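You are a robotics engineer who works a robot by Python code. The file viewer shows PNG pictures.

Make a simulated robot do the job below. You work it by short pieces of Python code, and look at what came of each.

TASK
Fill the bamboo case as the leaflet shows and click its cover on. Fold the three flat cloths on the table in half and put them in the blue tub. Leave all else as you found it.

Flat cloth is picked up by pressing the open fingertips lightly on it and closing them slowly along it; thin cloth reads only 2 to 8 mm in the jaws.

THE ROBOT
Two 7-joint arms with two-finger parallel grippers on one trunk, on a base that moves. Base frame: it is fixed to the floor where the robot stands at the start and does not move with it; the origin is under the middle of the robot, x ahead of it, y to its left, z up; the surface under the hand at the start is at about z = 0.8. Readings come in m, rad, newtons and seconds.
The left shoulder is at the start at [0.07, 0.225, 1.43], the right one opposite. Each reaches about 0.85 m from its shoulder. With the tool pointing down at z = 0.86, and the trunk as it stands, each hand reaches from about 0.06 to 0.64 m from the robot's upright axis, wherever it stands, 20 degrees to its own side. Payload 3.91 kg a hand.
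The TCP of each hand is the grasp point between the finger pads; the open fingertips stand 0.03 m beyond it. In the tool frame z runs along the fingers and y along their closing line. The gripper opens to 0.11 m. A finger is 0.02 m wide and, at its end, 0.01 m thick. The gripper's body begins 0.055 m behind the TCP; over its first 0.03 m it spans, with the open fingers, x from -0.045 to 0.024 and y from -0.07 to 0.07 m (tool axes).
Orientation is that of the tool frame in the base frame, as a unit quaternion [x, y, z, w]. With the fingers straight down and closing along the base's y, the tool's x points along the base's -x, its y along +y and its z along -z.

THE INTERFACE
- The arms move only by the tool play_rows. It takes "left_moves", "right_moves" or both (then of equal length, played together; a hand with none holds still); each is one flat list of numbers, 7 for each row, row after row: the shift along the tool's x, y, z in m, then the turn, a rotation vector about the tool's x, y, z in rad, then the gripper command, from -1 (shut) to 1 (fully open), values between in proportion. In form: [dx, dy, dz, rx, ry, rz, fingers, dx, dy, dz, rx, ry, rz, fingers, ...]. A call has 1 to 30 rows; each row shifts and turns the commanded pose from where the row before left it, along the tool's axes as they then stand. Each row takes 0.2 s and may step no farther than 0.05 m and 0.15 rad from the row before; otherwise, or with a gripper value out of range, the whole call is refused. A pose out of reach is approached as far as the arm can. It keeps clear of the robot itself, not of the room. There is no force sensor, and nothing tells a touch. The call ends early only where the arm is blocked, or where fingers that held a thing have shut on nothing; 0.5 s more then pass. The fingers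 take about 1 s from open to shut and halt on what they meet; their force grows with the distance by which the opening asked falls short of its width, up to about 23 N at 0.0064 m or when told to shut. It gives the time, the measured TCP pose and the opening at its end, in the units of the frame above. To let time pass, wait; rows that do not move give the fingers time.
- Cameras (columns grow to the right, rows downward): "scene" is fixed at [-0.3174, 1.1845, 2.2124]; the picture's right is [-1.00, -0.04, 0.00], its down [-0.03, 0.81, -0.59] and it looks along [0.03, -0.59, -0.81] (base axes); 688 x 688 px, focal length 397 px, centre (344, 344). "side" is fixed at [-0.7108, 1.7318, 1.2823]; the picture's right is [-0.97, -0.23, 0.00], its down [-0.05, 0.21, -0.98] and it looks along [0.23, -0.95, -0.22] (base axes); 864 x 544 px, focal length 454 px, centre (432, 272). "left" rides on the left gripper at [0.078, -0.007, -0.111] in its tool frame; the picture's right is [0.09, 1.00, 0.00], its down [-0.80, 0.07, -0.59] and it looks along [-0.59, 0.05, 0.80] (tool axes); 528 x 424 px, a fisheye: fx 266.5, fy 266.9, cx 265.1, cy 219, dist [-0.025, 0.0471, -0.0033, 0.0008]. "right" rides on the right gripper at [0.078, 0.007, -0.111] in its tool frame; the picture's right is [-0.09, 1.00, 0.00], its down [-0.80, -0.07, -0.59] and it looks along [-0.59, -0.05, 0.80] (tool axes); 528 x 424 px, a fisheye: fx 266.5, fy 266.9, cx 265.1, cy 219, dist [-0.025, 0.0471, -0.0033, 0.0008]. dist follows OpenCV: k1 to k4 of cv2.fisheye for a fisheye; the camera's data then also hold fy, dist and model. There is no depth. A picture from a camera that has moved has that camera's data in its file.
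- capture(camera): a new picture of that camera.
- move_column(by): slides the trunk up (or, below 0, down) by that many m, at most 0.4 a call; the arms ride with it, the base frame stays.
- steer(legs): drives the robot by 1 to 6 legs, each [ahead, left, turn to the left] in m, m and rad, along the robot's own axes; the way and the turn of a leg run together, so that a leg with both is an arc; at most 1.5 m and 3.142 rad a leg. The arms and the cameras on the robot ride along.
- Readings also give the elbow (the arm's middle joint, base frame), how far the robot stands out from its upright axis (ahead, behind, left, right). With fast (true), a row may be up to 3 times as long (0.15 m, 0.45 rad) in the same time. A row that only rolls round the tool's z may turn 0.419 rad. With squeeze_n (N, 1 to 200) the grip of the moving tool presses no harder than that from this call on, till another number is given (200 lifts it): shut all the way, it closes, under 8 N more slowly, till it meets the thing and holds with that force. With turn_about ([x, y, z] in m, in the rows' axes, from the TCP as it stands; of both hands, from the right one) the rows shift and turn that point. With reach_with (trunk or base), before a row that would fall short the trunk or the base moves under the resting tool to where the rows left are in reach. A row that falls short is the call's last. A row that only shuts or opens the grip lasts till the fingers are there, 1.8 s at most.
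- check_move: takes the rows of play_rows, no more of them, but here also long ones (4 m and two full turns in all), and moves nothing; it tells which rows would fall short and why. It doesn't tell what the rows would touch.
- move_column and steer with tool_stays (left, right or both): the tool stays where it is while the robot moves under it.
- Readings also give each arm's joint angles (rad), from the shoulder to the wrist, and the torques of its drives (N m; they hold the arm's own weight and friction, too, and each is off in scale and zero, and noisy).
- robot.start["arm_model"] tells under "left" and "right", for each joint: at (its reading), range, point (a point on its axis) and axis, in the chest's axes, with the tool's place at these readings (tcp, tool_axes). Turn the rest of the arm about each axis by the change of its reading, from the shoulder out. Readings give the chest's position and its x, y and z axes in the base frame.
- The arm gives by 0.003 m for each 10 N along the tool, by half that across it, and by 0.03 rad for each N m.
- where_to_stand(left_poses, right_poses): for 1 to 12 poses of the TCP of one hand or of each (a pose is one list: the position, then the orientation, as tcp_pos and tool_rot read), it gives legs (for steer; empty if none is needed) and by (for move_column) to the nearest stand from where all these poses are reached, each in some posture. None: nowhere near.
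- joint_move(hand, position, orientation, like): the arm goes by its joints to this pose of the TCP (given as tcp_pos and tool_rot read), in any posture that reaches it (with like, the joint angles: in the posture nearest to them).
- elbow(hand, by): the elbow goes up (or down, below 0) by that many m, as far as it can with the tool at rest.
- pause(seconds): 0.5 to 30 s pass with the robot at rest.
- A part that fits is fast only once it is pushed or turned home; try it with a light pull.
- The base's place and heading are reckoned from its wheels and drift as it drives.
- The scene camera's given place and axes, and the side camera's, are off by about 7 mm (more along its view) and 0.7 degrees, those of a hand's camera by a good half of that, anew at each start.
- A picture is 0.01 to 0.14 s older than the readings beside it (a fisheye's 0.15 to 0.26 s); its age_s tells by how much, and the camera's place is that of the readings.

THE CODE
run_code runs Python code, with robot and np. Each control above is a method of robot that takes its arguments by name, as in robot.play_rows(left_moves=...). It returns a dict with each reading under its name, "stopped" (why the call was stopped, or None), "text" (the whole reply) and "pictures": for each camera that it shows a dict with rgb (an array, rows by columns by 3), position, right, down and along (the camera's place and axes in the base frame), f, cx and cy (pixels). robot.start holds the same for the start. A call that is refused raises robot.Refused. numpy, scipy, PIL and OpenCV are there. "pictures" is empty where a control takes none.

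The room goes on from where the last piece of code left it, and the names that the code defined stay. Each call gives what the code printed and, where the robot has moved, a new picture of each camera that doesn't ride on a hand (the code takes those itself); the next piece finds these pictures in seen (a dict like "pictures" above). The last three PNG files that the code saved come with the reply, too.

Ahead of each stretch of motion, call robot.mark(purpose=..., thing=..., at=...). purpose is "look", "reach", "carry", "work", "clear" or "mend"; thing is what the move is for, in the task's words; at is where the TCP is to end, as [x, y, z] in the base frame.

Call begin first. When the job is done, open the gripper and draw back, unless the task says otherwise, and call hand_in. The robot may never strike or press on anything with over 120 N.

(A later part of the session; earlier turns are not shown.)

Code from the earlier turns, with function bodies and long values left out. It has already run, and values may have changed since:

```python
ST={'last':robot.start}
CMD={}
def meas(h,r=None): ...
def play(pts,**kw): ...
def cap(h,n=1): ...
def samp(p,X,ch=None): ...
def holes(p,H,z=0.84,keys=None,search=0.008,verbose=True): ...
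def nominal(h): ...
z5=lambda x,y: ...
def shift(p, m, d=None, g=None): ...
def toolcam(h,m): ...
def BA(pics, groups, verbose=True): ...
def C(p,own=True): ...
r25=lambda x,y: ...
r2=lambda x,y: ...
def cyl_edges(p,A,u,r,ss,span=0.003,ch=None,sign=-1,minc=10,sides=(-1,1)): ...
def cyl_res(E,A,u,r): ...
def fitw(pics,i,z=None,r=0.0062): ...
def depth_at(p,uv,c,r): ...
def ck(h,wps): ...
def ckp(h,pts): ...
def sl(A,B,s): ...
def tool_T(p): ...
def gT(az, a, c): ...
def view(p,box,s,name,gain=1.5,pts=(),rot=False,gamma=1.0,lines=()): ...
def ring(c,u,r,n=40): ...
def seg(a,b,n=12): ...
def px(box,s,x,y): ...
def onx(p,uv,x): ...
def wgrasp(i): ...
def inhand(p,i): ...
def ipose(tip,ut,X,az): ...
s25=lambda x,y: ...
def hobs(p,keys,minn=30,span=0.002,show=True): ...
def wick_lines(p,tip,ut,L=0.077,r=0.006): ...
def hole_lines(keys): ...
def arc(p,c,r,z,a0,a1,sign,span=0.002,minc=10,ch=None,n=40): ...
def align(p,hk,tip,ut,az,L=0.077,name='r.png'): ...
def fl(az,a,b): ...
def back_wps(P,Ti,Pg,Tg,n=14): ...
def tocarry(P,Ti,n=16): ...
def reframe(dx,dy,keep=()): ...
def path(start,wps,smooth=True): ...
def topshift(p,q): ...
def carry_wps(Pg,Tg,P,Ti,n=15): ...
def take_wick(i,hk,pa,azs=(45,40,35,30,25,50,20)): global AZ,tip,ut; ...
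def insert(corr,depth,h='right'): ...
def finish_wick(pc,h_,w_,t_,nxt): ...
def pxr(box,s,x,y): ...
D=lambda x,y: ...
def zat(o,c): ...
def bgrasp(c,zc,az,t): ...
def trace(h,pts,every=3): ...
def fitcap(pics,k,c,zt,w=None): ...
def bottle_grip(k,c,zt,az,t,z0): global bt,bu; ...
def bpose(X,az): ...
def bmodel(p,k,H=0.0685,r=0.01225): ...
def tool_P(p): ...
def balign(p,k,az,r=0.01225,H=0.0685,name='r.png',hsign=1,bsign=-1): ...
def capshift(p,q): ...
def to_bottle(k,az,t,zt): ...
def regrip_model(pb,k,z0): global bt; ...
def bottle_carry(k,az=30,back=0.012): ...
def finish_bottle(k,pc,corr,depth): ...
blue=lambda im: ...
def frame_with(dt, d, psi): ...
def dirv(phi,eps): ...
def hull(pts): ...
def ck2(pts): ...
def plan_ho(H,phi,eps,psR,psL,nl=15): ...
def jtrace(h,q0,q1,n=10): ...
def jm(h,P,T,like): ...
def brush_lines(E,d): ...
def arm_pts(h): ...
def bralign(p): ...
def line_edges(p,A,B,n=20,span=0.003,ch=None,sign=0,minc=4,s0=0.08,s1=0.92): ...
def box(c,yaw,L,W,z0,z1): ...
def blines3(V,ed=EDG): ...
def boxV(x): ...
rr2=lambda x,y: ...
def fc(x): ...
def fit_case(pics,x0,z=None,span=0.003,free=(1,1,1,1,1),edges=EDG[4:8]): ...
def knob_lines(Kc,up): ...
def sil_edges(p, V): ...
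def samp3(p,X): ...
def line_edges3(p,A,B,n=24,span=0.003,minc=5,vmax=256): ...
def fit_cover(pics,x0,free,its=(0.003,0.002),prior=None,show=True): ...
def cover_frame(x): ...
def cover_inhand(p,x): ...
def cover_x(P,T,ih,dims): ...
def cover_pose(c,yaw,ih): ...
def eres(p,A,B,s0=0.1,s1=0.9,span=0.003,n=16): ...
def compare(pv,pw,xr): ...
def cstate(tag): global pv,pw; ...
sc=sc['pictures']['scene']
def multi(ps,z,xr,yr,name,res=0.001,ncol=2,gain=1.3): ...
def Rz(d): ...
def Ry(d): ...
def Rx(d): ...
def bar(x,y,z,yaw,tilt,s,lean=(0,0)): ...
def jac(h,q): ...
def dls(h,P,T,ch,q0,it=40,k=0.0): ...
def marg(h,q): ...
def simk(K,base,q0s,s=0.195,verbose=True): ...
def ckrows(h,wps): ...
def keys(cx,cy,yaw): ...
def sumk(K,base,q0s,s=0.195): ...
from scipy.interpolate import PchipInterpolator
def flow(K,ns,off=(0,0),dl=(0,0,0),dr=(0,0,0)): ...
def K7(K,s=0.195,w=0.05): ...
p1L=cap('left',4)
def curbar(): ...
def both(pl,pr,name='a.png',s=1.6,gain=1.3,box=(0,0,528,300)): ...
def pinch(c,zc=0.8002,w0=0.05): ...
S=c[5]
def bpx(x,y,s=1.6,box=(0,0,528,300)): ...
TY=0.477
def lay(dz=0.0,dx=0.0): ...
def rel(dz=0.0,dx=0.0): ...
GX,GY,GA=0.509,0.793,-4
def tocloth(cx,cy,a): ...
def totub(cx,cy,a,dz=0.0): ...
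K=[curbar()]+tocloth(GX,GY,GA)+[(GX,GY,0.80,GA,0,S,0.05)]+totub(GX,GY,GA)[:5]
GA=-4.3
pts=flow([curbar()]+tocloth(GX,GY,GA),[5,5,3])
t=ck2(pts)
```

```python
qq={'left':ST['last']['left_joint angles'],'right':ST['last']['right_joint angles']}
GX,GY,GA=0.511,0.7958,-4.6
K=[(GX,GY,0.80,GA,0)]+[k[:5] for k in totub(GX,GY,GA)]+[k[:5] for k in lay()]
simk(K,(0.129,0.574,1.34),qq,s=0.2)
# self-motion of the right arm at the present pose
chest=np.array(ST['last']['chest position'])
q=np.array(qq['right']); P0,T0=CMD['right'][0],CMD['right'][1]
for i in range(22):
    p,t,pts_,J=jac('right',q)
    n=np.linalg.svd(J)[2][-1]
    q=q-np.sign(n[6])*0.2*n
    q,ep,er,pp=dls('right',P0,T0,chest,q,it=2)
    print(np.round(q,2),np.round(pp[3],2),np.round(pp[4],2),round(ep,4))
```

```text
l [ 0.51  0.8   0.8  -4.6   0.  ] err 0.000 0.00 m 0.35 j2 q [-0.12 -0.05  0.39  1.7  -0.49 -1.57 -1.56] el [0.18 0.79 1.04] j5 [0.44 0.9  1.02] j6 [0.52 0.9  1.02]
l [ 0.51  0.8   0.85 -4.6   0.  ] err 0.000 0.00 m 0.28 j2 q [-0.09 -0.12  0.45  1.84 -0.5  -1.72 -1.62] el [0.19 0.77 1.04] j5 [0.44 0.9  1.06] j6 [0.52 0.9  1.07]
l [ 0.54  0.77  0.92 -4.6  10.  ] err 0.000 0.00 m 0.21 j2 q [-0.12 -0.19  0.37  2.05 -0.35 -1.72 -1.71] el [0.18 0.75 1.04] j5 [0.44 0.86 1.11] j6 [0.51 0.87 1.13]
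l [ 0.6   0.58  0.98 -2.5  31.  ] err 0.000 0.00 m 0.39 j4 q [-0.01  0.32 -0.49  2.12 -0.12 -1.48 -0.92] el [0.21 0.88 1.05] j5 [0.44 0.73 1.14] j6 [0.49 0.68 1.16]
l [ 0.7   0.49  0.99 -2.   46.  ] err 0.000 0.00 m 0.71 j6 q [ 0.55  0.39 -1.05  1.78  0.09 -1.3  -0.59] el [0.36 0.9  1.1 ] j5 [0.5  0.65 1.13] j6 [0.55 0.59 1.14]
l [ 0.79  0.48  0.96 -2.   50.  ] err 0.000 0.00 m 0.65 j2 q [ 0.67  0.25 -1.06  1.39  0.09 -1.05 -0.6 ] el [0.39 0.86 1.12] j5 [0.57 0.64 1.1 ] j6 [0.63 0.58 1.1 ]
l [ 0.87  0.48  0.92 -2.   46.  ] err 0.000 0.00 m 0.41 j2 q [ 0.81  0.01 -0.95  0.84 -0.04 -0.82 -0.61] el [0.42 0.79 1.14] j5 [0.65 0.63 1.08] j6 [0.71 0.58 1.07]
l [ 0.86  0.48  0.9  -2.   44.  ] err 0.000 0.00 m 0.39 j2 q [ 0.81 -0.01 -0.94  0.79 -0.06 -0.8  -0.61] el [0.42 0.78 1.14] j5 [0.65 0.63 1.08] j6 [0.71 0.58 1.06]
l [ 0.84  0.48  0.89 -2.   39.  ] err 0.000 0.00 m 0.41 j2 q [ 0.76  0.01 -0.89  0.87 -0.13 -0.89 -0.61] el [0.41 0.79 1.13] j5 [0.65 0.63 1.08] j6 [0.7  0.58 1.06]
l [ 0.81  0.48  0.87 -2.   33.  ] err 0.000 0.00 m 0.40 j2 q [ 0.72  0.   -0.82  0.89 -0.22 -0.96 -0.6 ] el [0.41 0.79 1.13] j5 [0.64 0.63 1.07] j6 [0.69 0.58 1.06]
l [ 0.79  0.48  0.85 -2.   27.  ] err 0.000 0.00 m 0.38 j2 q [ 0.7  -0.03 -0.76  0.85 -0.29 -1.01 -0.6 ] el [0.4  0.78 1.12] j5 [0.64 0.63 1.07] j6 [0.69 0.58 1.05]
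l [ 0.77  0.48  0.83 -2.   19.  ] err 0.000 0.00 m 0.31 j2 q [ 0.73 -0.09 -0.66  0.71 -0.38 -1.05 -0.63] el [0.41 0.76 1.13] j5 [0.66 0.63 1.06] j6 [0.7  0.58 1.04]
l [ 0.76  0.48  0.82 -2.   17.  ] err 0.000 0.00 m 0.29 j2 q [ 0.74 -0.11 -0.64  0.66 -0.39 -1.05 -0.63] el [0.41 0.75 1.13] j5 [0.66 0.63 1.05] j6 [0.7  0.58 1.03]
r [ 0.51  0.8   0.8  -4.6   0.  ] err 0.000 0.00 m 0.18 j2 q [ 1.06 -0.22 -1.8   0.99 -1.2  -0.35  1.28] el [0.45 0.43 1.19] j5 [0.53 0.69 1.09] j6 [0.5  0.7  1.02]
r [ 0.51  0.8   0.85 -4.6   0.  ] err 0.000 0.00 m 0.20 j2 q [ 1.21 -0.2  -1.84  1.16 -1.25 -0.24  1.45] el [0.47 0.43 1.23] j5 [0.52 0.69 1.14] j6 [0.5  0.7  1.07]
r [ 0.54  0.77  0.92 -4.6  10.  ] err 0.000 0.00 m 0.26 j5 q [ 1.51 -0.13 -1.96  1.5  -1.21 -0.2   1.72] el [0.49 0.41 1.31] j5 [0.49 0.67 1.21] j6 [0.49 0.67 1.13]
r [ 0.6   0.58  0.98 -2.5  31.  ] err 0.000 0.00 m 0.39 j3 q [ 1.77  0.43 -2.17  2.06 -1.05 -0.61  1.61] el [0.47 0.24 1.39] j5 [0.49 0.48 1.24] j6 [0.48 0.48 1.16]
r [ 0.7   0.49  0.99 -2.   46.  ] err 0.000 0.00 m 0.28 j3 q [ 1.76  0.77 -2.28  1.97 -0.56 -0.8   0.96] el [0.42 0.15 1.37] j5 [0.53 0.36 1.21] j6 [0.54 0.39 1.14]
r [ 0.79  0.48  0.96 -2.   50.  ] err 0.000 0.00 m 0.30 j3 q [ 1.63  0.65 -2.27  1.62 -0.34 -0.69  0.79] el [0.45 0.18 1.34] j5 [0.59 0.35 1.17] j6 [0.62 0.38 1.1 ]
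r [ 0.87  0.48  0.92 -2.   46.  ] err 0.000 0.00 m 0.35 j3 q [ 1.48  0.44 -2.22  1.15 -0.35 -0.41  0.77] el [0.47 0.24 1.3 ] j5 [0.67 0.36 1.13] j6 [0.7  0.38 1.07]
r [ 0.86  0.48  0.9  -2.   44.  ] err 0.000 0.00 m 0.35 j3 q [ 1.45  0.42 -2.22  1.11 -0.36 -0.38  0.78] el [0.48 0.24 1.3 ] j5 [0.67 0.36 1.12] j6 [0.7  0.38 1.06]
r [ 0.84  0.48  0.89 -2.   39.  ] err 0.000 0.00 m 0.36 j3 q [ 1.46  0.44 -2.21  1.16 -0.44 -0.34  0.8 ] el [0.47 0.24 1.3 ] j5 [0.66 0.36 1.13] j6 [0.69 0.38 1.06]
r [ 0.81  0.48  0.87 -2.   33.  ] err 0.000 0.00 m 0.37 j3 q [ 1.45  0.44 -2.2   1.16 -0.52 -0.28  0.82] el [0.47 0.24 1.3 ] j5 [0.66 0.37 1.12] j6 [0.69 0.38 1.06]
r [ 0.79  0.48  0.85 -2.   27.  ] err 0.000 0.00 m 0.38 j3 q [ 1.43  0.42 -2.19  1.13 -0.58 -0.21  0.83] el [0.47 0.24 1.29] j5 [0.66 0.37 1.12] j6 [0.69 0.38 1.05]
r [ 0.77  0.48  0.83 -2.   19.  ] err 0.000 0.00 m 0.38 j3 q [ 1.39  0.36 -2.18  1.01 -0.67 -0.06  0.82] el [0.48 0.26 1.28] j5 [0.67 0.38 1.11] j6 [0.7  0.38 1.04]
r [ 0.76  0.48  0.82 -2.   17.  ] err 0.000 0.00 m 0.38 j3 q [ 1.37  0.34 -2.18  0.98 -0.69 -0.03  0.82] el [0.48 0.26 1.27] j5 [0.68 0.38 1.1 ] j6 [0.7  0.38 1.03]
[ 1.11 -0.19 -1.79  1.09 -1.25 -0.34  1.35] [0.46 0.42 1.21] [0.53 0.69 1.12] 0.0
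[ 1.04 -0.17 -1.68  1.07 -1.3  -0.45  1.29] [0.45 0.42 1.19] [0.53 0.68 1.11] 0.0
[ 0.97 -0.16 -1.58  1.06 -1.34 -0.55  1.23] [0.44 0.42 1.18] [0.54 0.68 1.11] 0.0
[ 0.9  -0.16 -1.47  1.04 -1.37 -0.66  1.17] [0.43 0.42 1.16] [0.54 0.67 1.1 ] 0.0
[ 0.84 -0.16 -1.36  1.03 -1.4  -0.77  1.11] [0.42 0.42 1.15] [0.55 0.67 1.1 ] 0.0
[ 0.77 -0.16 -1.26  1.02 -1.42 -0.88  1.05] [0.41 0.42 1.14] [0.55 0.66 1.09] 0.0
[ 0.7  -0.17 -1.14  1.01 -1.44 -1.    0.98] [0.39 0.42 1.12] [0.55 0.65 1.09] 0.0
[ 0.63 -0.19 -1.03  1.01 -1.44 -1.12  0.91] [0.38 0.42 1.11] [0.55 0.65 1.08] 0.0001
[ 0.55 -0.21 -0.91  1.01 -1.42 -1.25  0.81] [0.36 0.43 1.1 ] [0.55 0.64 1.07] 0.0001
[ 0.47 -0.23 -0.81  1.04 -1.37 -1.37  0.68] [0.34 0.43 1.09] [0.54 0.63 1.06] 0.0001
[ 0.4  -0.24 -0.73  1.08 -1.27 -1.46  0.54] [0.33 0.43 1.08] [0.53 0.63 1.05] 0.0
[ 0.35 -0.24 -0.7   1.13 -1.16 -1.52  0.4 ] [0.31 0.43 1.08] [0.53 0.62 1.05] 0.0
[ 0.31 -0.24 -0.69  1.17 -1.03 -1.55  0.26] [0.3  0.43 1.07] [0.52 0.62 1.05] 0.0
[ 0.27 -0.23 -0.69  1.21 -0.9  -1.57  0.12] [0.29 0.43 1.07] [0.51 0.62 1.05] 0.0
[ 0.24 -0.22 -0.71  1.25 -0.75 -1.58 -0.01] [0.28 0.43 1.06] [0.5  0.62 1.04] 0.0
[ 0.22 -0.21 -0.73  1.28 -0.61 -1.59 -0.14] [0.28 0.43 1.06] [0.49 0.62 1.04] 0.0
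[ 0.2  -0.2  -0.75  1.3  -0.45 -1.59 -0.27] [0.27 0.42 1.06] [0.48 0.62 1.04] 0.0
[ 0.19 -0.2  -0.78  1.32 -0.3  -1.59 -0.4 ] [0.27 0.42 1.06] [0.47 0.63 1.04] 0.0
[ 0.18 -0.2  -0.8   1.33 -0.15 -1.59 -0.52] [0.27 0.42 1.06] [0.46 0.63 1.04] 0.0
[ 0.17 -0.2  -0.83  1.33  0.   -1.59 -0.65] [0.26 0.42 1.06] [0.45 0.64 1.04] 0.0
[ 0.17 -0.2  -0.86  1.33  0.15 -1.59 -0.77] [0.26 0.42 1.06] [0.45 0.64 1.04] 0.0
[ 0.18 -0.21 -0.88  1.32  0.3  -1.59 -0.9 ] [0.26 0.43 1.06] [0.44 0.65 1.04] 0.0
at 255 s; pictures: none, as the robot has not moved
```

```python
robot.mark(purpose='reach',thing='gray cloth',at=[GX,GY,0.843])
r=play(flow([curbar(),(GX,GY,0.813,GA,0,S,0.05)],[2]))
r=robot.elbow(hand='right',by=-0.2); ST['last']=r; print(r['text'])
```

```text
t 255.5 stopped None chest [0.133  0.5763 1.3405] base [0.1272, 0.5745, 0.008]
  left [0.5189 0.8953 0.8426] err mm [-0.1 -0.2 -0.4] rot err deg [-0.08  0.08 -0.18] w 0.0483 
    q [-0.119 -0.072  0.396  1.745 -0.496 -1.611 -1.573] el [0.179, 0.786, 1.041] tau [8.37, 2.7, -0.36, 8.7, 0.14, 0.16, 0.07]
  right [0.5037 0.697  0.8425] err mm [ 0.7  0.9 -0.5] rot err deg [ 0.01  0.16 -0.02] w 0.0505 
    q [ 1.159 -0.211 -1.902  1.089 -1.171 -0.25   1.408] el [0.463, 0.434, 1.219] tau [12.57, -3.07, 7.81, 1.39, -0.12, 0.22, -0.13]
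clock: 257.1
left_tcp_pos: [0.5188, 0.8955, 0.8428]
left_tool_rot: [0.736, 0.677, -0.001, 0.001]
left_width: 0.0483
left_joint angles: [-0.117, -0.072, 0.398, 1.744, -0.496, -1.611, -1.573]
left_joint torques: [8.3, 2.41, -0.85, 8.65, 0.2, 0.07, 0.11]
left_elbow: [0.18, 0.786, 1.041]
right_tcp_pos: [0.5036, 0.6971, 0.8427]
right_tool_rot: [-0.678, 0.735, 0.0, -0.001]
right_width: 0.0505
right_joint angles: [0.642, -0.175, -1.073, 0.993, -1.379, -1.082, 0.887]
right_joint torques: [11.31, -4.99, 3.98, 8.39, 0.11, 0.24, -0.01]
right_elbow: [0.383, 0.421, 1.112]
right hand out of reach, approached as far as the arm can: row 1
trunk travel left (down, up): [-0.836, 0.104]
robot x, y, heading: [0.1272, 0.5744, 0.008]
stands out: [0.48, 0.26, 0.42, 0.29]
chest position: [0.1326, 0.5762, 1.3404]
chest axes: [[0.9999, 0.0104, -0.0029], [-0.0104, 0.9999, -0.0014], [0.0029, 0.0014, 1.0]]
at 257 s; pictures: scene, side
```

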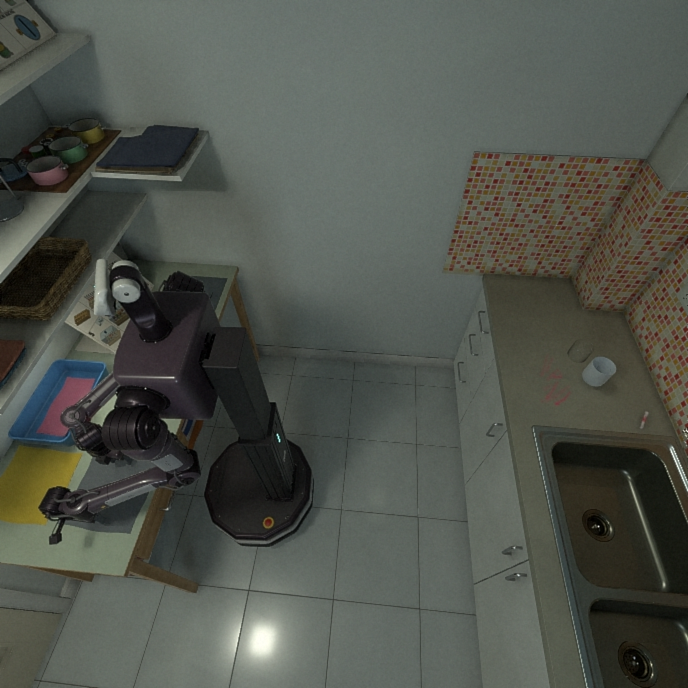

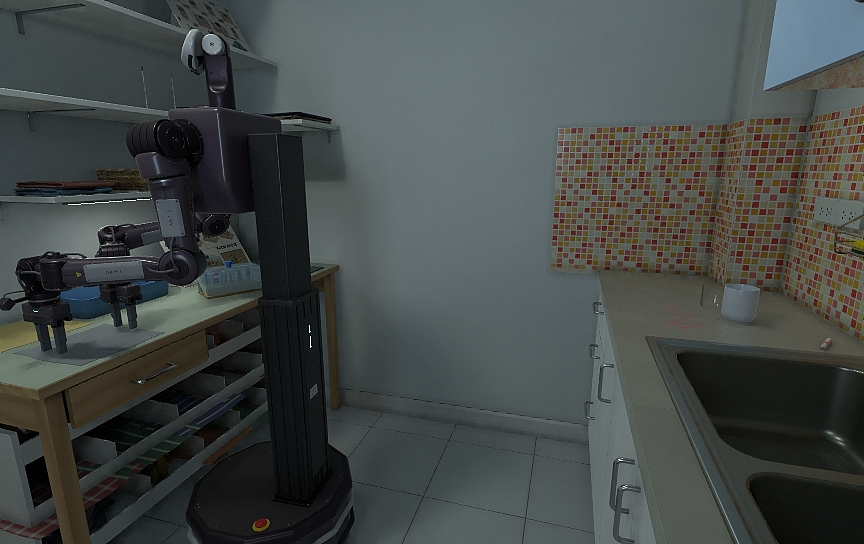

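```python
pts=flow([curbar(),(GX,GY,0.805,GA,0,S,0.05),(GX,GY,0.8001,GA,0,S,0.05)],[1,2])
t=ck2(pts); print(t)
if 'every' in t:
    robot.mark(purpose='reach',thing='gray cloth',at=[GX,GY,0.83])
    r=play(pts)
    ez=[meas(h)[0][2]-CMD[h][0][2] for h in ('left','right')]; print(ez)
    if min(ez)>0.0006 and max(ez)<0.003:
        robot.mark(purpose='work',thing='gray cloth',at=[GX,GY,0.83])
        r=play(pinch(curbar(),zc=0.8001))
    g4L=cap('left',2); g4L['grp']=0; g4R=cap('right',2); g4R['grp']=0
    both(g4L,g4R,gain=1.6)
```

```text
every row is in reach
t 258.1 stopped None chest [0.1319 0.5756 1.3406] base [0.1272, 0.5744, 0.008]
  left [0.5192 0.8951 0.8315] err mm [ 0.2 -0.4  1.4] rot err deg [ 0.    0.   -0.18] w 0.0483 
    q [-0.12  -0.051  0.38   1.709 -0.489 -1.574 -1.559] el [0.179, 0.792, 1.041] tau [6.84, 2.4, -0.68, 7.05, 0.16, -0.09, 0.12]
  right [0.5034 0.697  0.8316] err mm [0.4 0.9 1.5] rot err deg [ 0.    0.   -0.02] w 0.0505 
    q [ 0.642 -0.169 -1.101  0.972 -1.314 -1.061  0.838] el [0.383, 0.42, 1.112] tau [10.11, -4.86, 3.52, 6.11, 0.03, 0.04, -0.04]
[np.float64(0.0013999999999999568), np.float64(0.0014999999999999458)]
t 262.5 stopped None chest [0.1317 0.5755 1.3405] base [0.1272, 0.5744, 0.008]
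  left [0.5194 0.8948 0.8314] err mm [ 0.4 -0.7  1.3] rot err deg [-0.08 -0.08  0.14] w 0.0024 
    q [-0.12  -0.052  0.38   1.709 -0.487 -1.573 -1.555] el [0.179, 0.792, 1.041] tau [6.66, 1.79, -0.34, 7.2, 0.18, 0.11, 0.08]
  right [0.5034 0.6976 0.8316] err mm [0.4 1.5 1.5] rot err deg [-0.16  0.01  0.14] w 0.0024 
    q [ 0.644 -0.175 -1.101  0.963 -1.314 -1.063  0.836] el [0.383, 0.421, 1.112] tau [10.4, -5.18, 3.73, 6.52, 0.17, 0.07, -0.09]
at 263 s; pictures: scene, side, a.png
```

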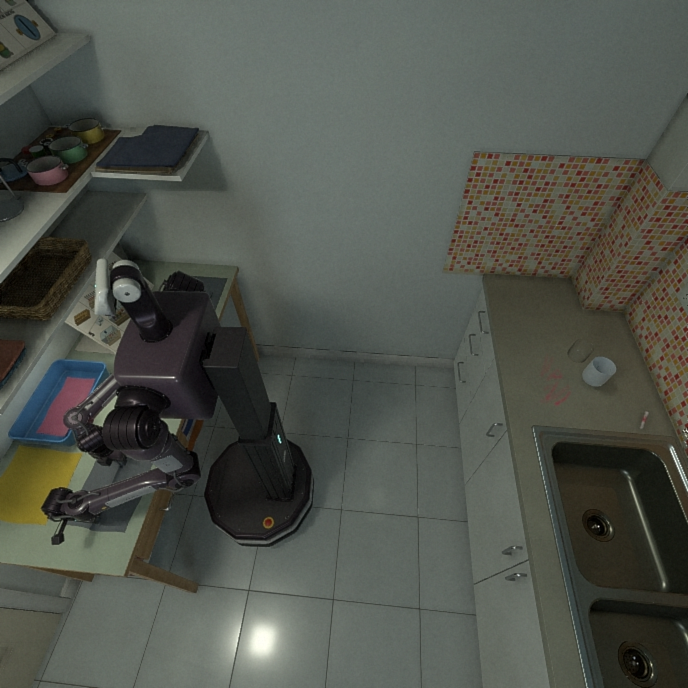

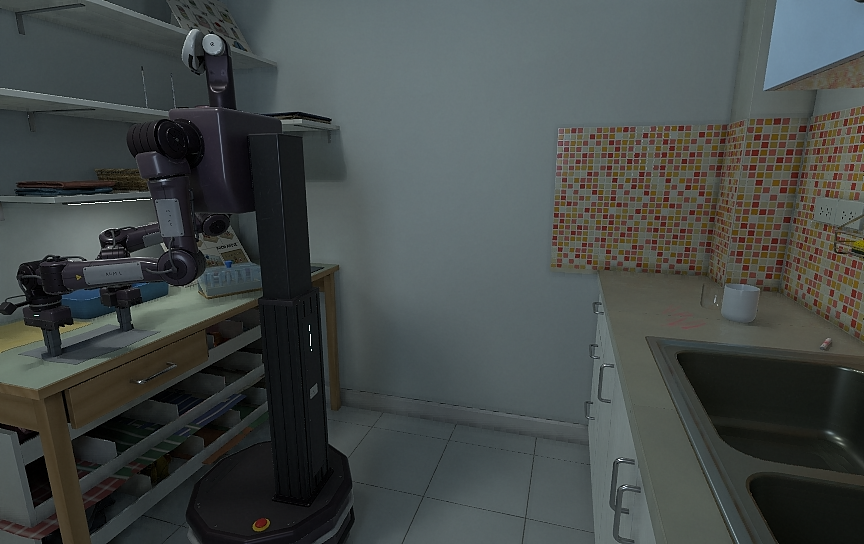

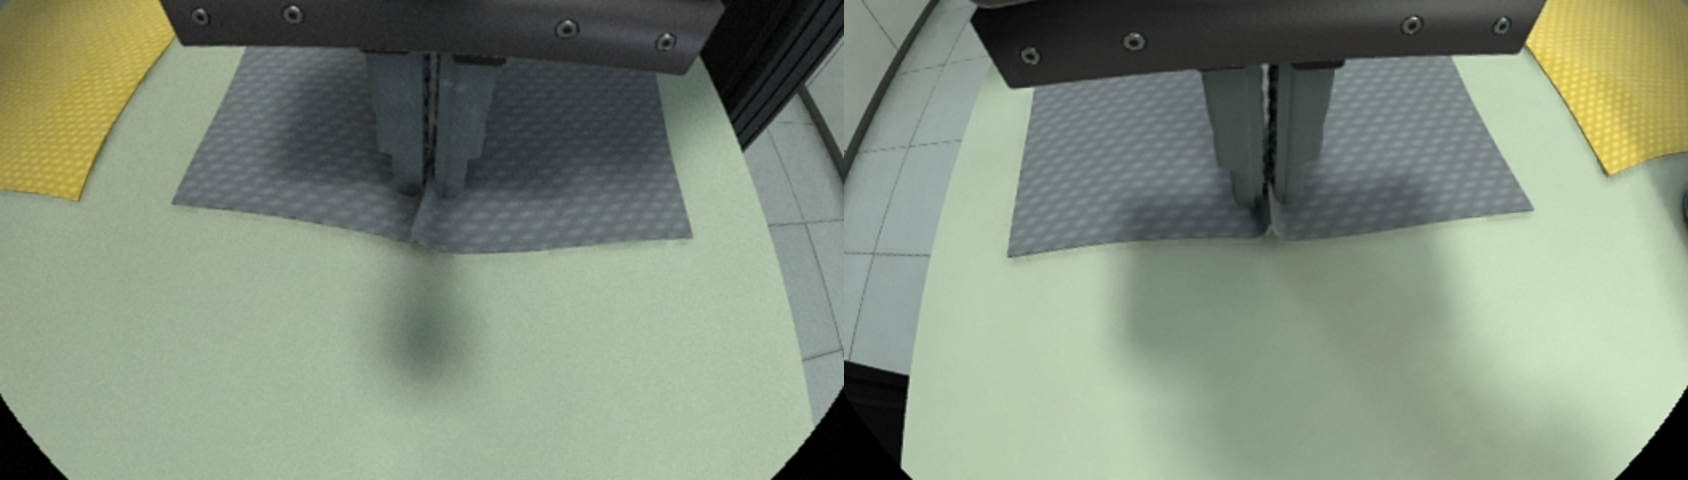

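```python
robot.mark(purpose='work',thing='gray cloth',at=[0.503,0.696,0.83])
r=robot.elbow(hand='right',by=-0.07); ST['last']=r; print(r['text'])
qq={'left':r['left_joint angles'],'right':r['right_joint angles']}
```

```text
clock: 263.1
left_tcp_pos: [0.5194, 0.8948, 0.8314]
left_tool_rot: [0.734, 0.679, 0.001, 0.002]
left_width: 0.0024
left_joint angles: [-0.12, -0.052, 0.38, 1.707, -0.487, -1.573, -1.555]
left_joint torques: [6.36, 2.54, -0.6, 6.97, 0.21, 0.21, 0.08]
left_elbow: [0.179, 0.792, 1.041]
right_tcp_pos: [0.5034, 0.6975, 0.8316]
right_tool_rot: [-0.679, 0.734, -0.001, -0.001]
right_width: 0.0024
right_joint angles: [0.585, -0.18, -1.012, 0.977, -1.29, -1.157, 0.75]
right_joint torques: [9.54, -4.66, 2.4, 7.48, 0.22, -0.08, -0.16]
right_elbow: [0.37, 0.422, 1.103]
right hand out of reach, approached as far as the arm can: row 1
trunk travel left (down, up): [-0.836, 0.104]
robot x, y, heading: [0.1272, 0.5744, 0.008]
stands out: [0.48, 0.26, 0.42, 0.29]
chest position: [0.1315, 0.5756, 1.3407]
chest axes: [[0.9999, 0.0104, -0.0021], [-0.0104, 0.9999, -0.001], [0.002, 0.001, 1.0]]
at 263 s; pictures: scene, side
```

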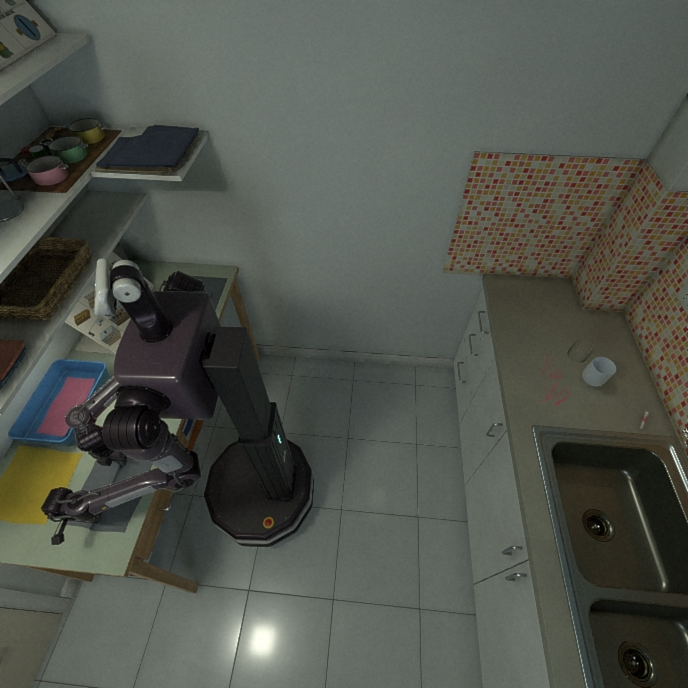

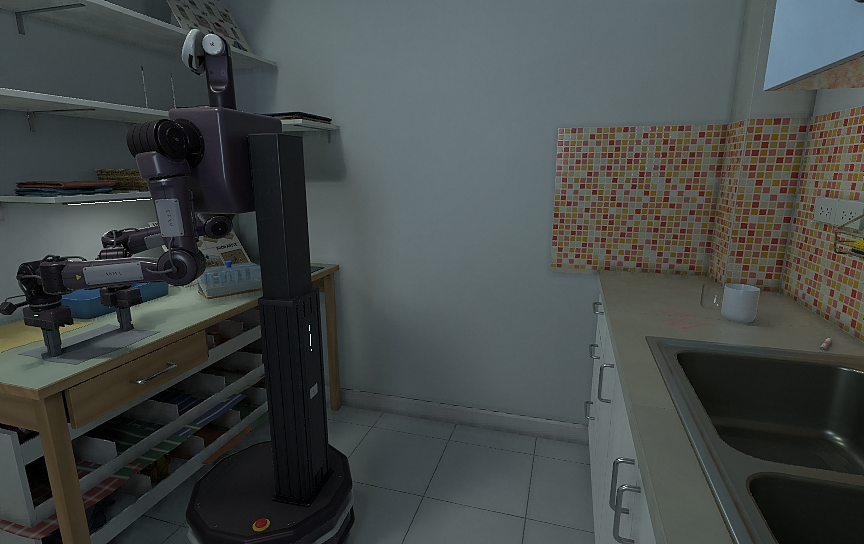

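```python
def simr(K,ns,base,q0,h='right',s=0.2):
    ch=np.array([base[0]+0.004,base[1]+0.002,base[2]])
    K=np.array([k[:5] for k in K],float); t=np.r_[0,np.cumsum(ns)]; f=PchipInterpolator(t,K,axis=0)
    q=np.array(q0)
    for i in range(int(t[-1])+1):
        k=f(i); P,T=bar(*k,s)[h]
        q,ep,er,pts=dls(h,P,T,ch,q,it=8)
        if i in t: print(np.round(k,2),'e%.3f'%ep,'q',np.round(q,2),'el',np.round(pts[3],2),'j5',np.round(pts[4],2),'j6',np.round(pts[5],2))
    return q
c=curbar()
K=[c,(GX+0.003,GY-0.003,0.84,GA,12,S,0),(GX+0.025,GY-0.03,0.895,GA,28,S,0),(0.59,GY-0.13,0.945,-3.5,40,S,0),(0.65,TY+0.05,0.985,-2.3,46,S,0),(0.70,TY+0.01,0.99,-2,48,S,0),(0.79,TY,0.967,-2,50,S,0),(0.866,TY-0.002,0.925,-2,46,S,0)]+lay(0.006)
ns=[3,3,4,4,2,3,6,2,2,2,2,2,2]
simr(K,ns,(0.129,0.574,1.34),qq['right'])
simr(K,ns,(0.129,0.574,1.34),qq['left'],h='left')
p_=flow(K[:8],ns[:7]); print(len(p_['left']),ck2(p_))
```

```text
[ 0.51  0.8   0.8  -4.6   0.  ] e0.000 q [ 0.57 -0.19 -1.    0.96 -1.26 -1.17  0.71] el [0.37 0.42 1.1 ] j5 [0.54 0.64 1.05] j6 [0.5  0.7  1.02]
[ 0.51  0.79  0.84 -4.6  12.  ] e0.000 q [ 0.45 -0.12 -1.    1.27 -1.21 -1.43  0.71] el [0.34 0.4  1.08] j5 [0.5  0.64 1.08] j6 [0.46 0.7  1.06]
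[ 0.54  0.77  0.9  -4.6  28.  ] e0.000 q [ 0.47  0.02 -1.11  1.56 -1.17 -1.59  0.78] el [0.34 0.36 1.08] j5 [0.47 0.62 1.11] j6 [0.42 0.67 1.09]
[ 0.59  0.67  0.94 -3.5  40.  ] e0.000 q [ 0.62  0.36 -1.16  1.87 -1.17 -1.51  0.83] el [0.37 0.26 1.11] j5 [0.48 0.52 1.15] j6 [0.44 0.57 1.11]
[ 0.65  0.53  0.98 -2.3  46.  ] e0.000 q [ 1.11  0.91 -1.58  2.09 -0.72 -1.11  0.69] el [0.38 0.13 1.25] j5 [0.49 0.38 1.19] j6 [0.49 0.43 1.14]
[ 0.7   0.49  0.99 -2.   48.  ] e0.000 q [ 1.2   0.98 -1.67  1.98 -0.51 -0.95  0.5 ] el [0.37 0.11 1.27] j5 [0.52 0.34 1.19] j6 [0.53 0.39 1.14]
[ 0.79  0.48  0.97 -2.   50.  ] e0.000 q [ 1.22  0.82 -1.7   1.63 -0.37 -0.78  0.37] el [0.4  0.14 1.26] j5 [0.59 0.33 1.16] j6 [0.62 0.38 1.11]
[ 0.87  0.48  0.92 -2.   46.  ] e0.000 q [ 1.2   0.57 -1.67  1.16 -0.41 -0.55  0.32] el [0.44 0.2  1.24] j5 [0.67 0.35 1.13] j6 [0.7  0.38 1.08]
[ 0.86  0.48  0.91 -2.   44.  ] e0.000 q [ 1.18  0.55 -1.67  1.12 -0.43 -0.52  0.33] el [0.44 0.21 1.24] j5 [0.67 0.35 1.12] j6 [0.7  0.38 1.07]
[ 0.84  0.48  0.9  -2.   39.  ] e0.000 q [ 1.17  0.57 -1.65  1.16 -0.53 -0.52  0.37] el [0.44 0.2  1.24] j5 [0.66 0.35 1.13] j6 [0.69 0.38 1.07]
[ 0.81  0.48  0.88 -2.   33.  ] e0.000 q [ 1.16  0.56 -1.62  1.16 -0.65 -0.49  0.41] el [0.44 0.21 1.23] j5 [0.66 0.35 1.12] j6 [0.69 0.38 1.06]
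[ 0.79  0.48  0.86 -2.   27.  ] e0.000 q [ 1.14  0.54 -1.61  1.12 -0.74 -0.45  0.43] el [0.44 0.21 1.23] j5 [0.67 0.35 1.12] j6 [0.69 0.38 1.05]
[ 0.77  0.48  0.83 -2.   19.  ] e0.000 q [ 1.13  0.46 -1.59  0.98 -0.87 -0.35  0.43] el [0.45 0.23 1.22] j5 [0.68 0.36 1.11] j6 [0.7  0.38 1.04]
[ 0.76  0.48  0.82 -2.   17.  ] e0.000 q [ 1.13  0.44 -1.59  0.94 -0.89 -0.33  0.43] el [0.45 0.24 1.22] j5 [0.68 0.36 1.11] j6 [0.7  0.38 1.03]
[ 0.51  0.8   0.8  -4.6   0.  ] e0.000 q [-0.12 -0.05  0.39  1.7  -0.49 -1.57 -1.56] el [0.18 0.79 1.04] j5 [0.44 0.9  1.02] j6 [0.52 0.9  1.02]
[ 0.51  0.79  0.84 -4.6  12.  ] e0.000 q [-0.21 -0.19  0.51  1.91 -0.57 -1.46 -1.62] el [0.16 0.75 1.05] j5 [0.4  0.9  1.05] j6 [0.48 0.9  1.06]
[ 0.54  0.77  0.9  -4.6  28.  ] e0.000 q [-0.3  -0.25  0.52  2.1  -0.77 -1.24 -1.44] el [0.13 0.73 1.06] j5 [0.37 0.89 1.08] j6 [0.44 0.87 1.09]
[ 0.59  0.67  0.94 -3.5  40.  ] e0.000 q [-0.38  0.19 -0.14  2.18 -0.01 -1.09 -1.37] el [0.11 0.85 1.06] j5 [0.38 0.79 1.1 ] j6 [0.46 0.77 1.11]
[ 0.65  0.53  0.98 -2.3  46.  ] e0.000 q [ 0.25  0.37 -0.97  1.95  0.79 -1.23 -1.37] el [0.28 0.89 1.07] j5 [0.43 0.65 1.11] j6 [0.5  0.63 1.14]
[ 0.7   0.49  0.99 -2.   48.  ] e0.000 q [ 0.36  0.21 -0.96  1.74  0.74 -1.18 -1.34] el [0.32 0.84 1.07] j5 [0.47 0.61 1.11] j6 [0.54 0.59 1.14]
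[ 0.79  0.48  0.97 -2.   50.  ] e0.000 q [ 0.44  0.02 -0.76  1.37  0.47 -0.97 -1.28] el [0.34 0.79 1.08] j5 [0.56 0.6  1.09] j6 [0.63 0.58 1.11]
[ 0.87  0.48  0.92 -2.   46.  ] e0.000 q [ 0.67 -0.14 -0.61  0.85  0.24 -0.8  -1.16] el [0.4  0.75 1.12] j5 [0.64 0.6  1.08] j6 [0.71 0.58 1.08]
[ 0.86  0.48  0.91 -2.   44.  ] e0.000 q [ 0.68 -0.14 -0.62  0.81  0.2  -0.8  -1.12] el [0.4  0.75 1.12] j5 [0.64 0.61 1.07] j6 [0.71 0.58 1.07]
[ 0.84  0.48  0.9  -2.   39.  ] e0.000 q [ 0.64 -0.12 -0.62  0.89  0.17 -0.9  -1.11] el [0.39 0.75 1.11] j5 [0.63 0.61 1.07] j6 [0.7  0.58 1.07]
[ 0.81  0.48  0.88 -2.   33.  ] e0.000 q [ 0.6  -0.12 -0.59  0.92  0.12 -1.   -1.11] el [0.38 0.75 1.11] j5 [0.63 0.61 1.07] j6 [0.69 0.58 1.06]
[ 0.79  0.48  0.86 -2.   27.  ] e0.000 q [ 0.59 -0.13 -0.56  0.9   0.07 -1.06 -1.09] el [0.38 0.75 1.11] j5 [0.63 0.61 1.06] j6 [0.69 0.58 1.05]
[ 0.77  0.48  0.83 -2.   19.  ] e0.000 q [ 0.63 -0.17 -0.49  0.78 -0.02 -1.12 -1.06] el [0.39 0.74 1.11] j5 [0.64 0.62 1.05] j6 [0.7  0.58 1.04]
[ 0.76  0.48  0.82 -2.   17.  ] e0.000 q [ 0.65 -0.17 -0.49  0.74 -0.07 -1.13 -1.02] el [0.39 0.74 1.12] j5 [0.64 0.62 1.05] j6 [0.7  0.58 1.03]
25 every row is in reach
at 263 s; pictures: scene, side
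```

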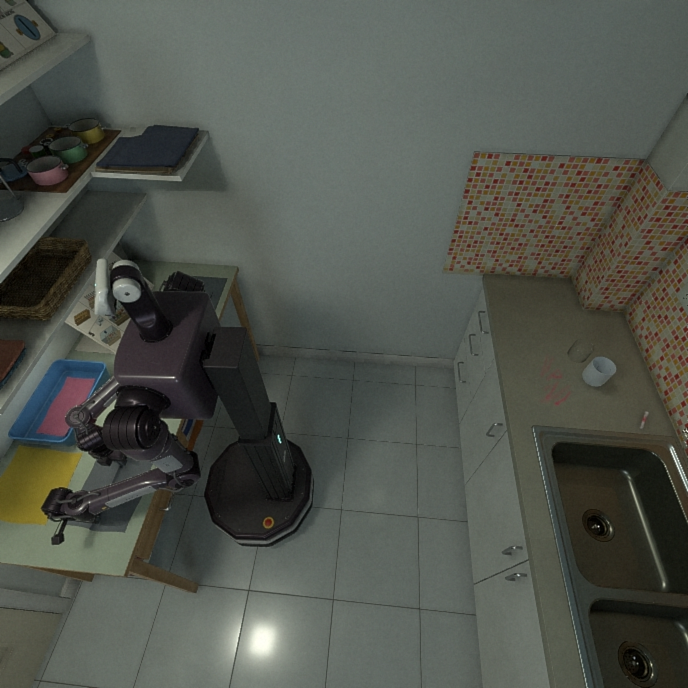

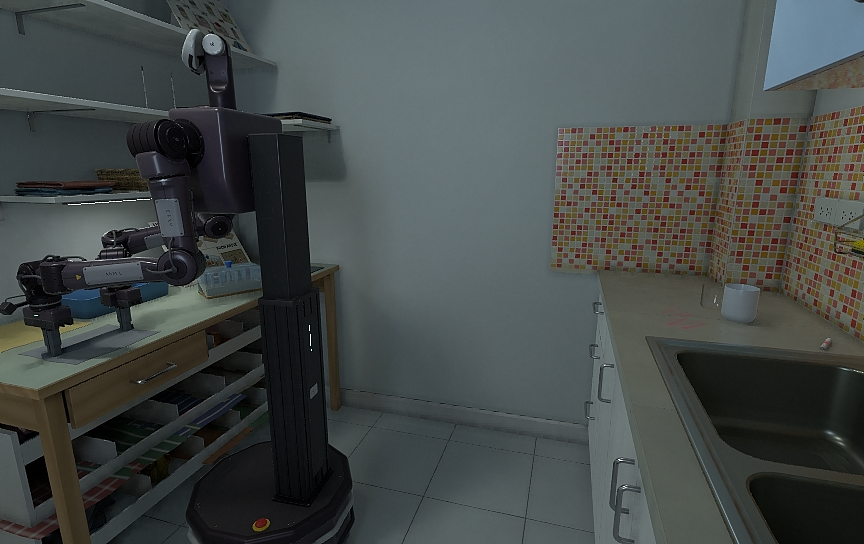

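```python
K=[curbar(),(GX+0.002,GY-0.002,0.845,GA,9,S,0),(GX+0.02,GY-0.02,0.905,GA,25,S,0),(0.585,GY-0.13,0.95,-3.5,39,S,0),(0.68,TY+0.012,0.99,-2,48,S,0)]
pts=flow(K,[4,4,4,8])
t=ck2(pts); print(t)
if 'every' in t:
    robot.mark(purpose='work',thing='gray cloth',at=[0.66,TY+0.012,1.01])
    r=play(pts)
    g5L=cap('left',2); g5L['grp']=0; g5R=cap('right',2); g5R['grp']=0
    both(g5L,g5R,gain=1.6)
    print(np.round(arm_pts('right'),3))
    chest=np.array(ST['last']['chest position'])
    q=np.array(r['right_joint angles']); P0,T0=CMD['right'][0],CMD['right'][1]
    for i in range(16):
        p,t,pts_,J=jac('right',q)
        n=np.linalg.svd(J)[2][-1]
        q=q-np.sign(n[6])*0.25*n
        q,ep,er,pp=dls('right',P0,T0,chest,q,it=2)
        print(np.round(q,2),np.round(pp[3],3),np.round(pp[4],2),round(ep,4))
```

```text
every row is in reach
t 270.5 stopped None chest [0.1337 0.5733 1.3396] base [0.1272, 0.5744, 0.008]
  left [0.6611 0.5887 1.0093] err mm [-0.1 -1.  -0.8] rot err deg [ 0.01  0.2  -0.21] w 0.0024 
    q [ 0.482  0.363 -1.141  1.829  0.595 -1.276 -1.019] el [0.336, 0.891, 1.089] tau [12.36, -2.16, 5.29, 7.32, 0.8, 0.79, 0.11]
  right [0.6541 0.3898 1.0095] err mm [-0.1 -0.  -0.6] rot err deg [ 0.2   0.09 -0.04] w 0.0024 
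    q [ 1.752  0.829 -2.309  2.072 -0.504 -0.911  0.929] el [0.416, 0.141, 1.365] tau [11.52, -0.57, 8.93, -0.45, 0.75, -1.08, -0.05]
[[0.201 0.417 1.339]
 [0.202 0.347 1.339]
 [0.262 0.281 1.35 ]
 [0.416 0.138 1.364]
 [0.505 0.357 1.204]
 [0.509 0.393 1.138]
 [0.55  0.392 1.101]]
[ 1.61  0.88 -2.14  2.05 -0.53 -0.93  0.82] [0.404 0.126 1.337] [0.51 0.35 1.2 ] 0.0
[ 1.47  0.94 -1.98  2.05 -0.53 -0.96  0.71] [0.39  0.115 1.313] [0.51 0.35 1.2 ] 0.0
[ 1.32  0.98 -1.82  2.05 -0.52 -0.98  0.6 ] [0.376 0.108 1.29 ] [0.5  0.34 1.19] 0.0
[ 1.17  1.   -1.66  2.05 -0.5  -1.    0.5 ] [0.362 0.104 1.269] [0.5  0.34 1.19] 0.0
[ 1.02  1.02 -1.49  2.05 -0.48 -1.02  0.39] [0.349 0.102 1.249] [0.5  0.34 1.18] 0.0
[ 0.86  1.01 -1.33  2.05 -0.46 -1.04  0.29] [0.336 0.102 1.229] [0.49 0.33 1.18] 0.0
[ 0.71  1.   -1.17  2.05 -0.43 -1.05  0.18] [0.322 0.104 1.21 ] [0.49 0.33 1.17] 0.0
[ 0.56  0.97 -1.02  2.05 -0.39 -1.07  0.05] [0.307 0.109 1.19 ] [0.49 0.33 1.16] 0.0
[ 0.43  0.92 -0.88  2.06 -0.33 -1.08 -0.09] [0.292 0.116 1.169] [0.48 0.33 1.16] 0.0
[ 0.31  0.87 -0.76  2.06 -0.27 -1.1  -0.24] [0.275 0.127 1.149] [0.47 0.33 1.15] 0.0
[ 0.2   0.8  -0.65  2.06 -0.19 -1.11 -0.4 ] [0.259 0.141 1.128] [0.47 0.33 1.14] 0.0
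[ 0.11  0.71 -0.57  2.06 -0.1  -1.11 -0.58] [0.243 0.158 1.109] [0.46 0.34 1.13] 0.0
[ 0.04  0.62 -0.5   2.06 -0.   -1.12 -0.77] [0.228 0.179 1.091] [0.46 0.35 1.12] 0.0
[-0.02  0.53 -0.44  2.06  0.1  -1.12 -0.96] [0.214 0.203 1.076] [0.45 0.36 1.12] 0.0
[-0.06  0.42 -0.39  2.06  0.19 -1.11 -1.16] [0.202 0.231 1.062] [0.45 0.37 1.11] 0.0
[-0.09  0.31 -0.35  2.06  0.28 -1.09 -1.35] [0.192 0.262 1.051] [0.44 0.38 1.11] 0.0
at 271 s; pictures: scene, side, a.png
```

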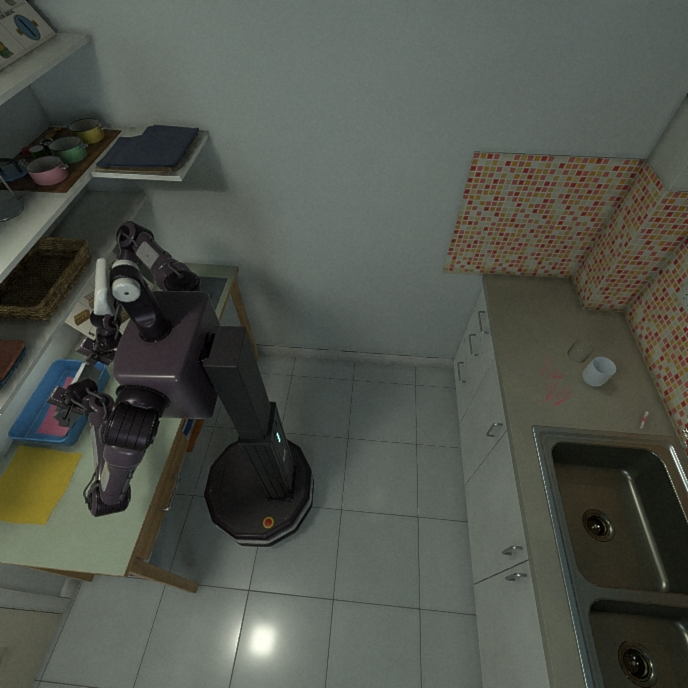

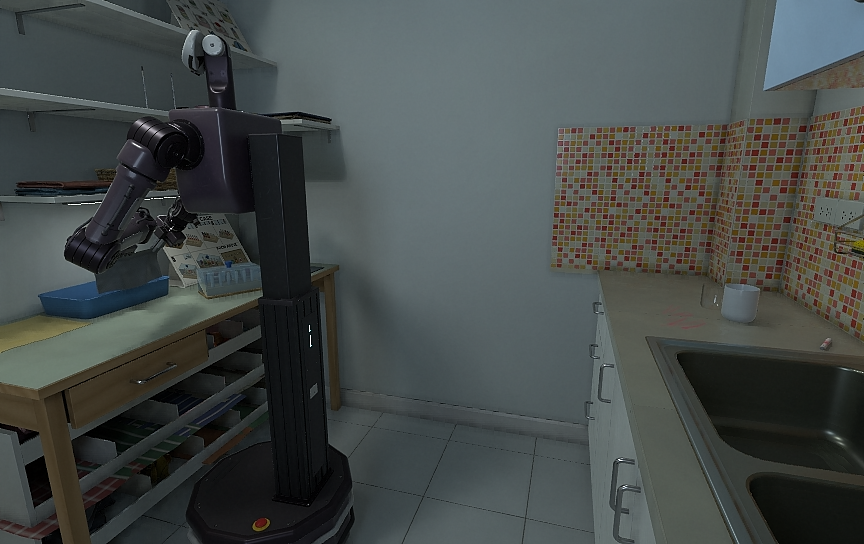

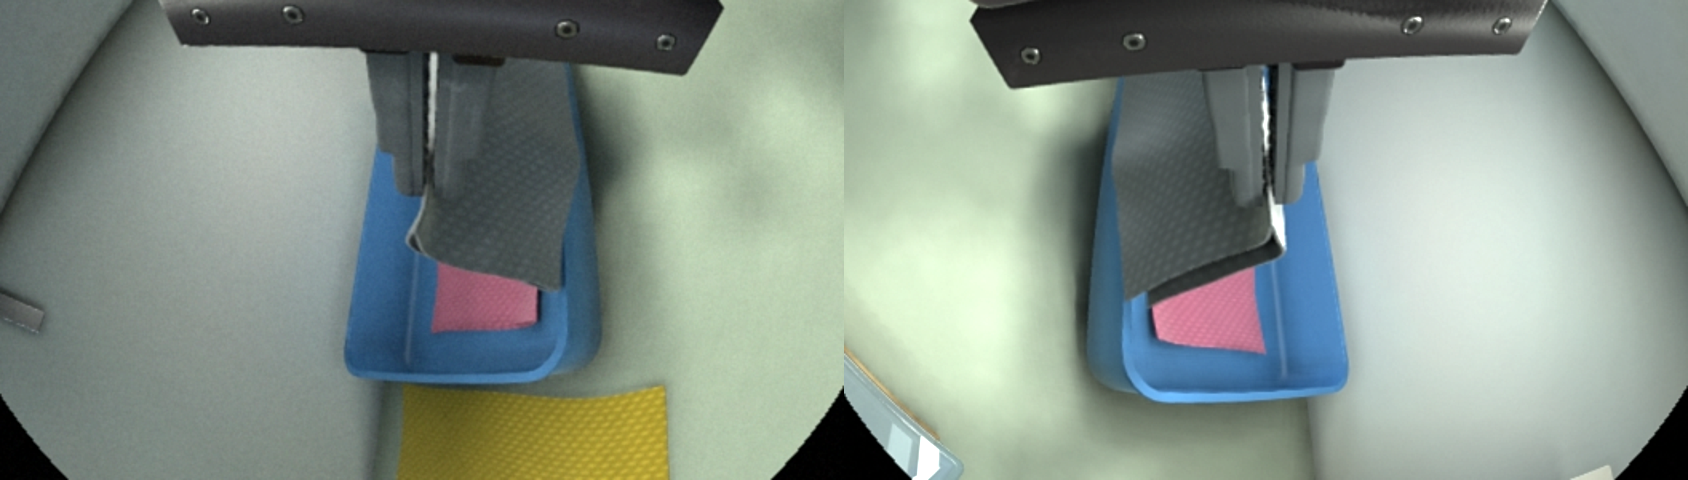

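```python
robot.mark(purpose='carry',thing='gray cloth',at=[0.654,0.39,1.01])
r=robot.elbow(hand='right',by=-0.31); ST['last']=r; print(r['text'])
qq={'left':r['left_joint angles'],'right':r['right_joint angles']}
K=[curbar(),(0.72,TY+0.005,0.989,-2,49,S,0),(0.79,TY,0.967,-2,50,S,0),(0.866,TY-0.002,0.926,-2,46,S,0)]+lay(0.005)
ns=[2,3,5,2,2,2,2,2,2]
simr(K,ns,(0.129,0.574,1.34),qq['right']); simr(K,ns,(0.129,0.574,1.34),qq['left'],h='left')
print(ck2(flow(K,ns)))
```

```text
clock: 273.8
left_tcp_pos: [0.6613, 0.5885, 1.0095]
left_tool_rot: [0.659, 0.634, 0.281, 0.292]
left_width: 0.0024
left_joint angles: [0.48, 0.36, -1.138, 1.826, 0.593, -1.272, -1.019]
left_joint torques: [12.2, -2.51, 5.51, 7.3, 0.69, 0.75, 0.13]
left_elbow: [0.335, 0.89, 1.09]
right_tcp_pos: [0.6543, 0.3895, 1.0094]
right_tool_rot: [-0.634, 0.658, -0.291, 0.283]
right_width: 0.0024
right_joint angles: [0.072, 0.714, -0.527, 2.08, -0.082, -1.11, -0.609]
right_joint torques: [8.34, 3.4, 6.53, 8.67, 1.0, 0.82, -0.03]
right_elbow: [0.237, 0.161, 1.109]
right hand out of reach, approached as far as the arm can: row 1
trunk travel left (down, up): [-0.836, 0.104]
robot x, y, heading: [0.1272, 0.5744, 0.008]
stands out: [0.56, 0.26, 0.38, 0.49]
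chest position: [0.133, 0.5733, 1.3404]
chest axes: [[0.9999, 0.0104, -0.0032], [-0.0104, 0.9999, 0.0007], [0.0032, -0.0007, 1.0]]
[ 0.68  0.49  0.99 -2.   48.  ] e0.000 q [ 0.09  0.7  -0.54  2.06 -0.09 -1.11 -0.62] el [0.24 0.16 1.11] j5 [0.46 0.34 1.13] j6 [0.51 0.39 1.14]
[ 0.72  0.48  0.99 -2.   49.  ] e0.000 q [ 0.17  0.63 -0.51  1.93 -0.15 -1.06 -0.64] el [0.26 0.18 1.1 ] j5 [0.5  0.34 1.13] j6 [0.55 0.39 1.13]
[ 0.79  0.48  0.97 -2.   50.  ] e0.000 q [ 0.34  0.53 -0.56  1.64 -0.14 -0.93 -0.69] el [0.3  0.21 1.1 ] j5 [0.56 0.34 1.11] j6 [0.62 0.38 1.11]
[ 0.87  0.48  0.93 -2.   46.  ] e0.000 q [ 0.58  0.35 -0.58  1.18 -0.21 -0.8  -0.75] el [0.37 0.26 1.11] j5 [0.64 0.34 1.09] j6 [0.7  0.38 1.08]
[ 0.86  0.48  0.91 -2.   44.  ] e0.000 q [ 0.58  0.34 -0.58  1.14 -0.22 -0.79 -0.75] el [0.37 0.26 1.11] j5 [0.64 0.34 1.08] j6 [0.7  0.38 1.07]
[ 0.84  0.48  0.89 -2.   39.  ] e0.000 q [ 0.54  0.34 -0.53  1.19 -0.31 -0.88 -0.72] el [0.36 0.26 1.1 ] j5 [0.63 0.34 1.08] j6 [0.69 0.38 1.06]
[ 0.81  0.48  0.88 -2.   33.  ] e0.000 q [ 0.51  0.32 -0.47  1.2  -0.41 -0.96 -0.69] el [0.35 0.26 1.1 ] j5 [0.63 0.34 1.08] j6 [0.69 0.38 1.06]
[ 0.79  0.48  0.86 -2.   27.  ] e0.000 q [ 0.49  0.29 -0.41  1.16 -0.5  -1.02 -0.68] el [0.35 0.27 1.09] j5 [0.63 0.33 1.07] j6 [0.69 0.38 1.05]
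[ 0.77  0.48  0.83 -2.   19.  ] e0.000 q [ 0.53  0.23 -0.34  1.05 -0.61 -1.09 -0.68] el [0.36 0.29 1.1 ] j5 [0.64 0.33 1.06] j6 [0.7  0.38 1.04]
[ 0.76  0.48  0.82 -2.   17.  ] e0.000 q [ 0.53  0.21 -0.33  1.02 -0.62 -1.1  -0.69] el [0.36 0.29 1.1 ] j5 [0.64 0.33 1.05] j6 [0.7  0.38 1.03]
[ 0.68  0.49  0.99 -2.   48.  ] e0.000 q [ 0.47  0.37 -1.13  1.82  0.59 -1.27 -1.02] el [0.34 0.89 1.09] j5 [0.46 0.63 1.11] j6 [0.52 0.59 1.14]
[ 0.72  0.48  0.99 -2.   49.  ] e0.000 q [ 0.47  0.27 -1.02  1.69  0.49 -1.2  -1.03] el [0.34 0.86 1.08] j5 [0.5  0.63 1.11] j6 [0.56 0.59 1.13]
[ 0.79  0.48  0.97 -2.   50.  ] e0.000 q [ 0.52  0.13 -0.88  1.39  0.33 -1.02 -1.01] el [0.36 0.82 1.09] j5 [0.56 0.62 1.09] j6 [0.63 0.58 1.11]
[ 0.87  0.48  0.93 -2.   46.  ] e0.000 q [ 0.71 -0.07 -0.73  0.87  0.14 -0.83 -0.97] el [0.41 0.76 1.13] j5 [0.64 0.61 1.08] j6 [0.71 0.58 1.08]
[ 0.86  0.48  0.91 -2.   44.  ] e0.000 q [ 0.71 -0.09 -0.72  0.81  0.12 -0.81 -0.97] el [0.4  0.76 1.13] j5 [0.64 0.61 1.07] j6 [0.71 0.58 1.07]
[ 0.84  0.48  0.89 -2.   39.  ] e0.000 q [ 0.66 -0.08 -0.69  0.89  0.08 -0.91 -0.98] el [0.39 0.76 1.12] j5 [0.64 0.62 1.07] j6 [0.7  0.58 1.07]
[ 0.81  0.48  0.88 -2.   33.  ] e0.000 q [ 0.63 -0.08 -0.64  0.92  0.03 -1.   -0.98] el [0.39 0.76 1.11] j5 [0.63 0.62 1.07] j6 [0.69 0.58 1.06]
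[ 0.79  0.48  0.86 -2.   27.  ] e0.000 q [ 0.61 -0.11 -0.6   0.89 -0.01 -1.06 -0.98] el [0.38 0.76 1.11] j5 [0.63 0.62 1.06] j6 [0.69 0.58 1.05]
[ 0.77  0.48  0.83 -2.   19.  ] e0.000 q [ 0.65 -0.15 -0.52  0.77 -0.1  -1.12 -0.98] el [0.39 0.74 1.12] j5 [0.64 0.62 1.05] j6 [0.7  0.58 1.04]
[ 0.76  0.48  0.82 -2.   17.  ] e0.000 q [ 0.66 -0.16 -0.51  0.74 -0.13 -1.12 -0.95] el [0.39 0.74 1.12] j5 [0.64 0.62 1.05] j6 [0.7  0.58 1.03]
every row is in reach
at 274 s; pictures: scene, side
```

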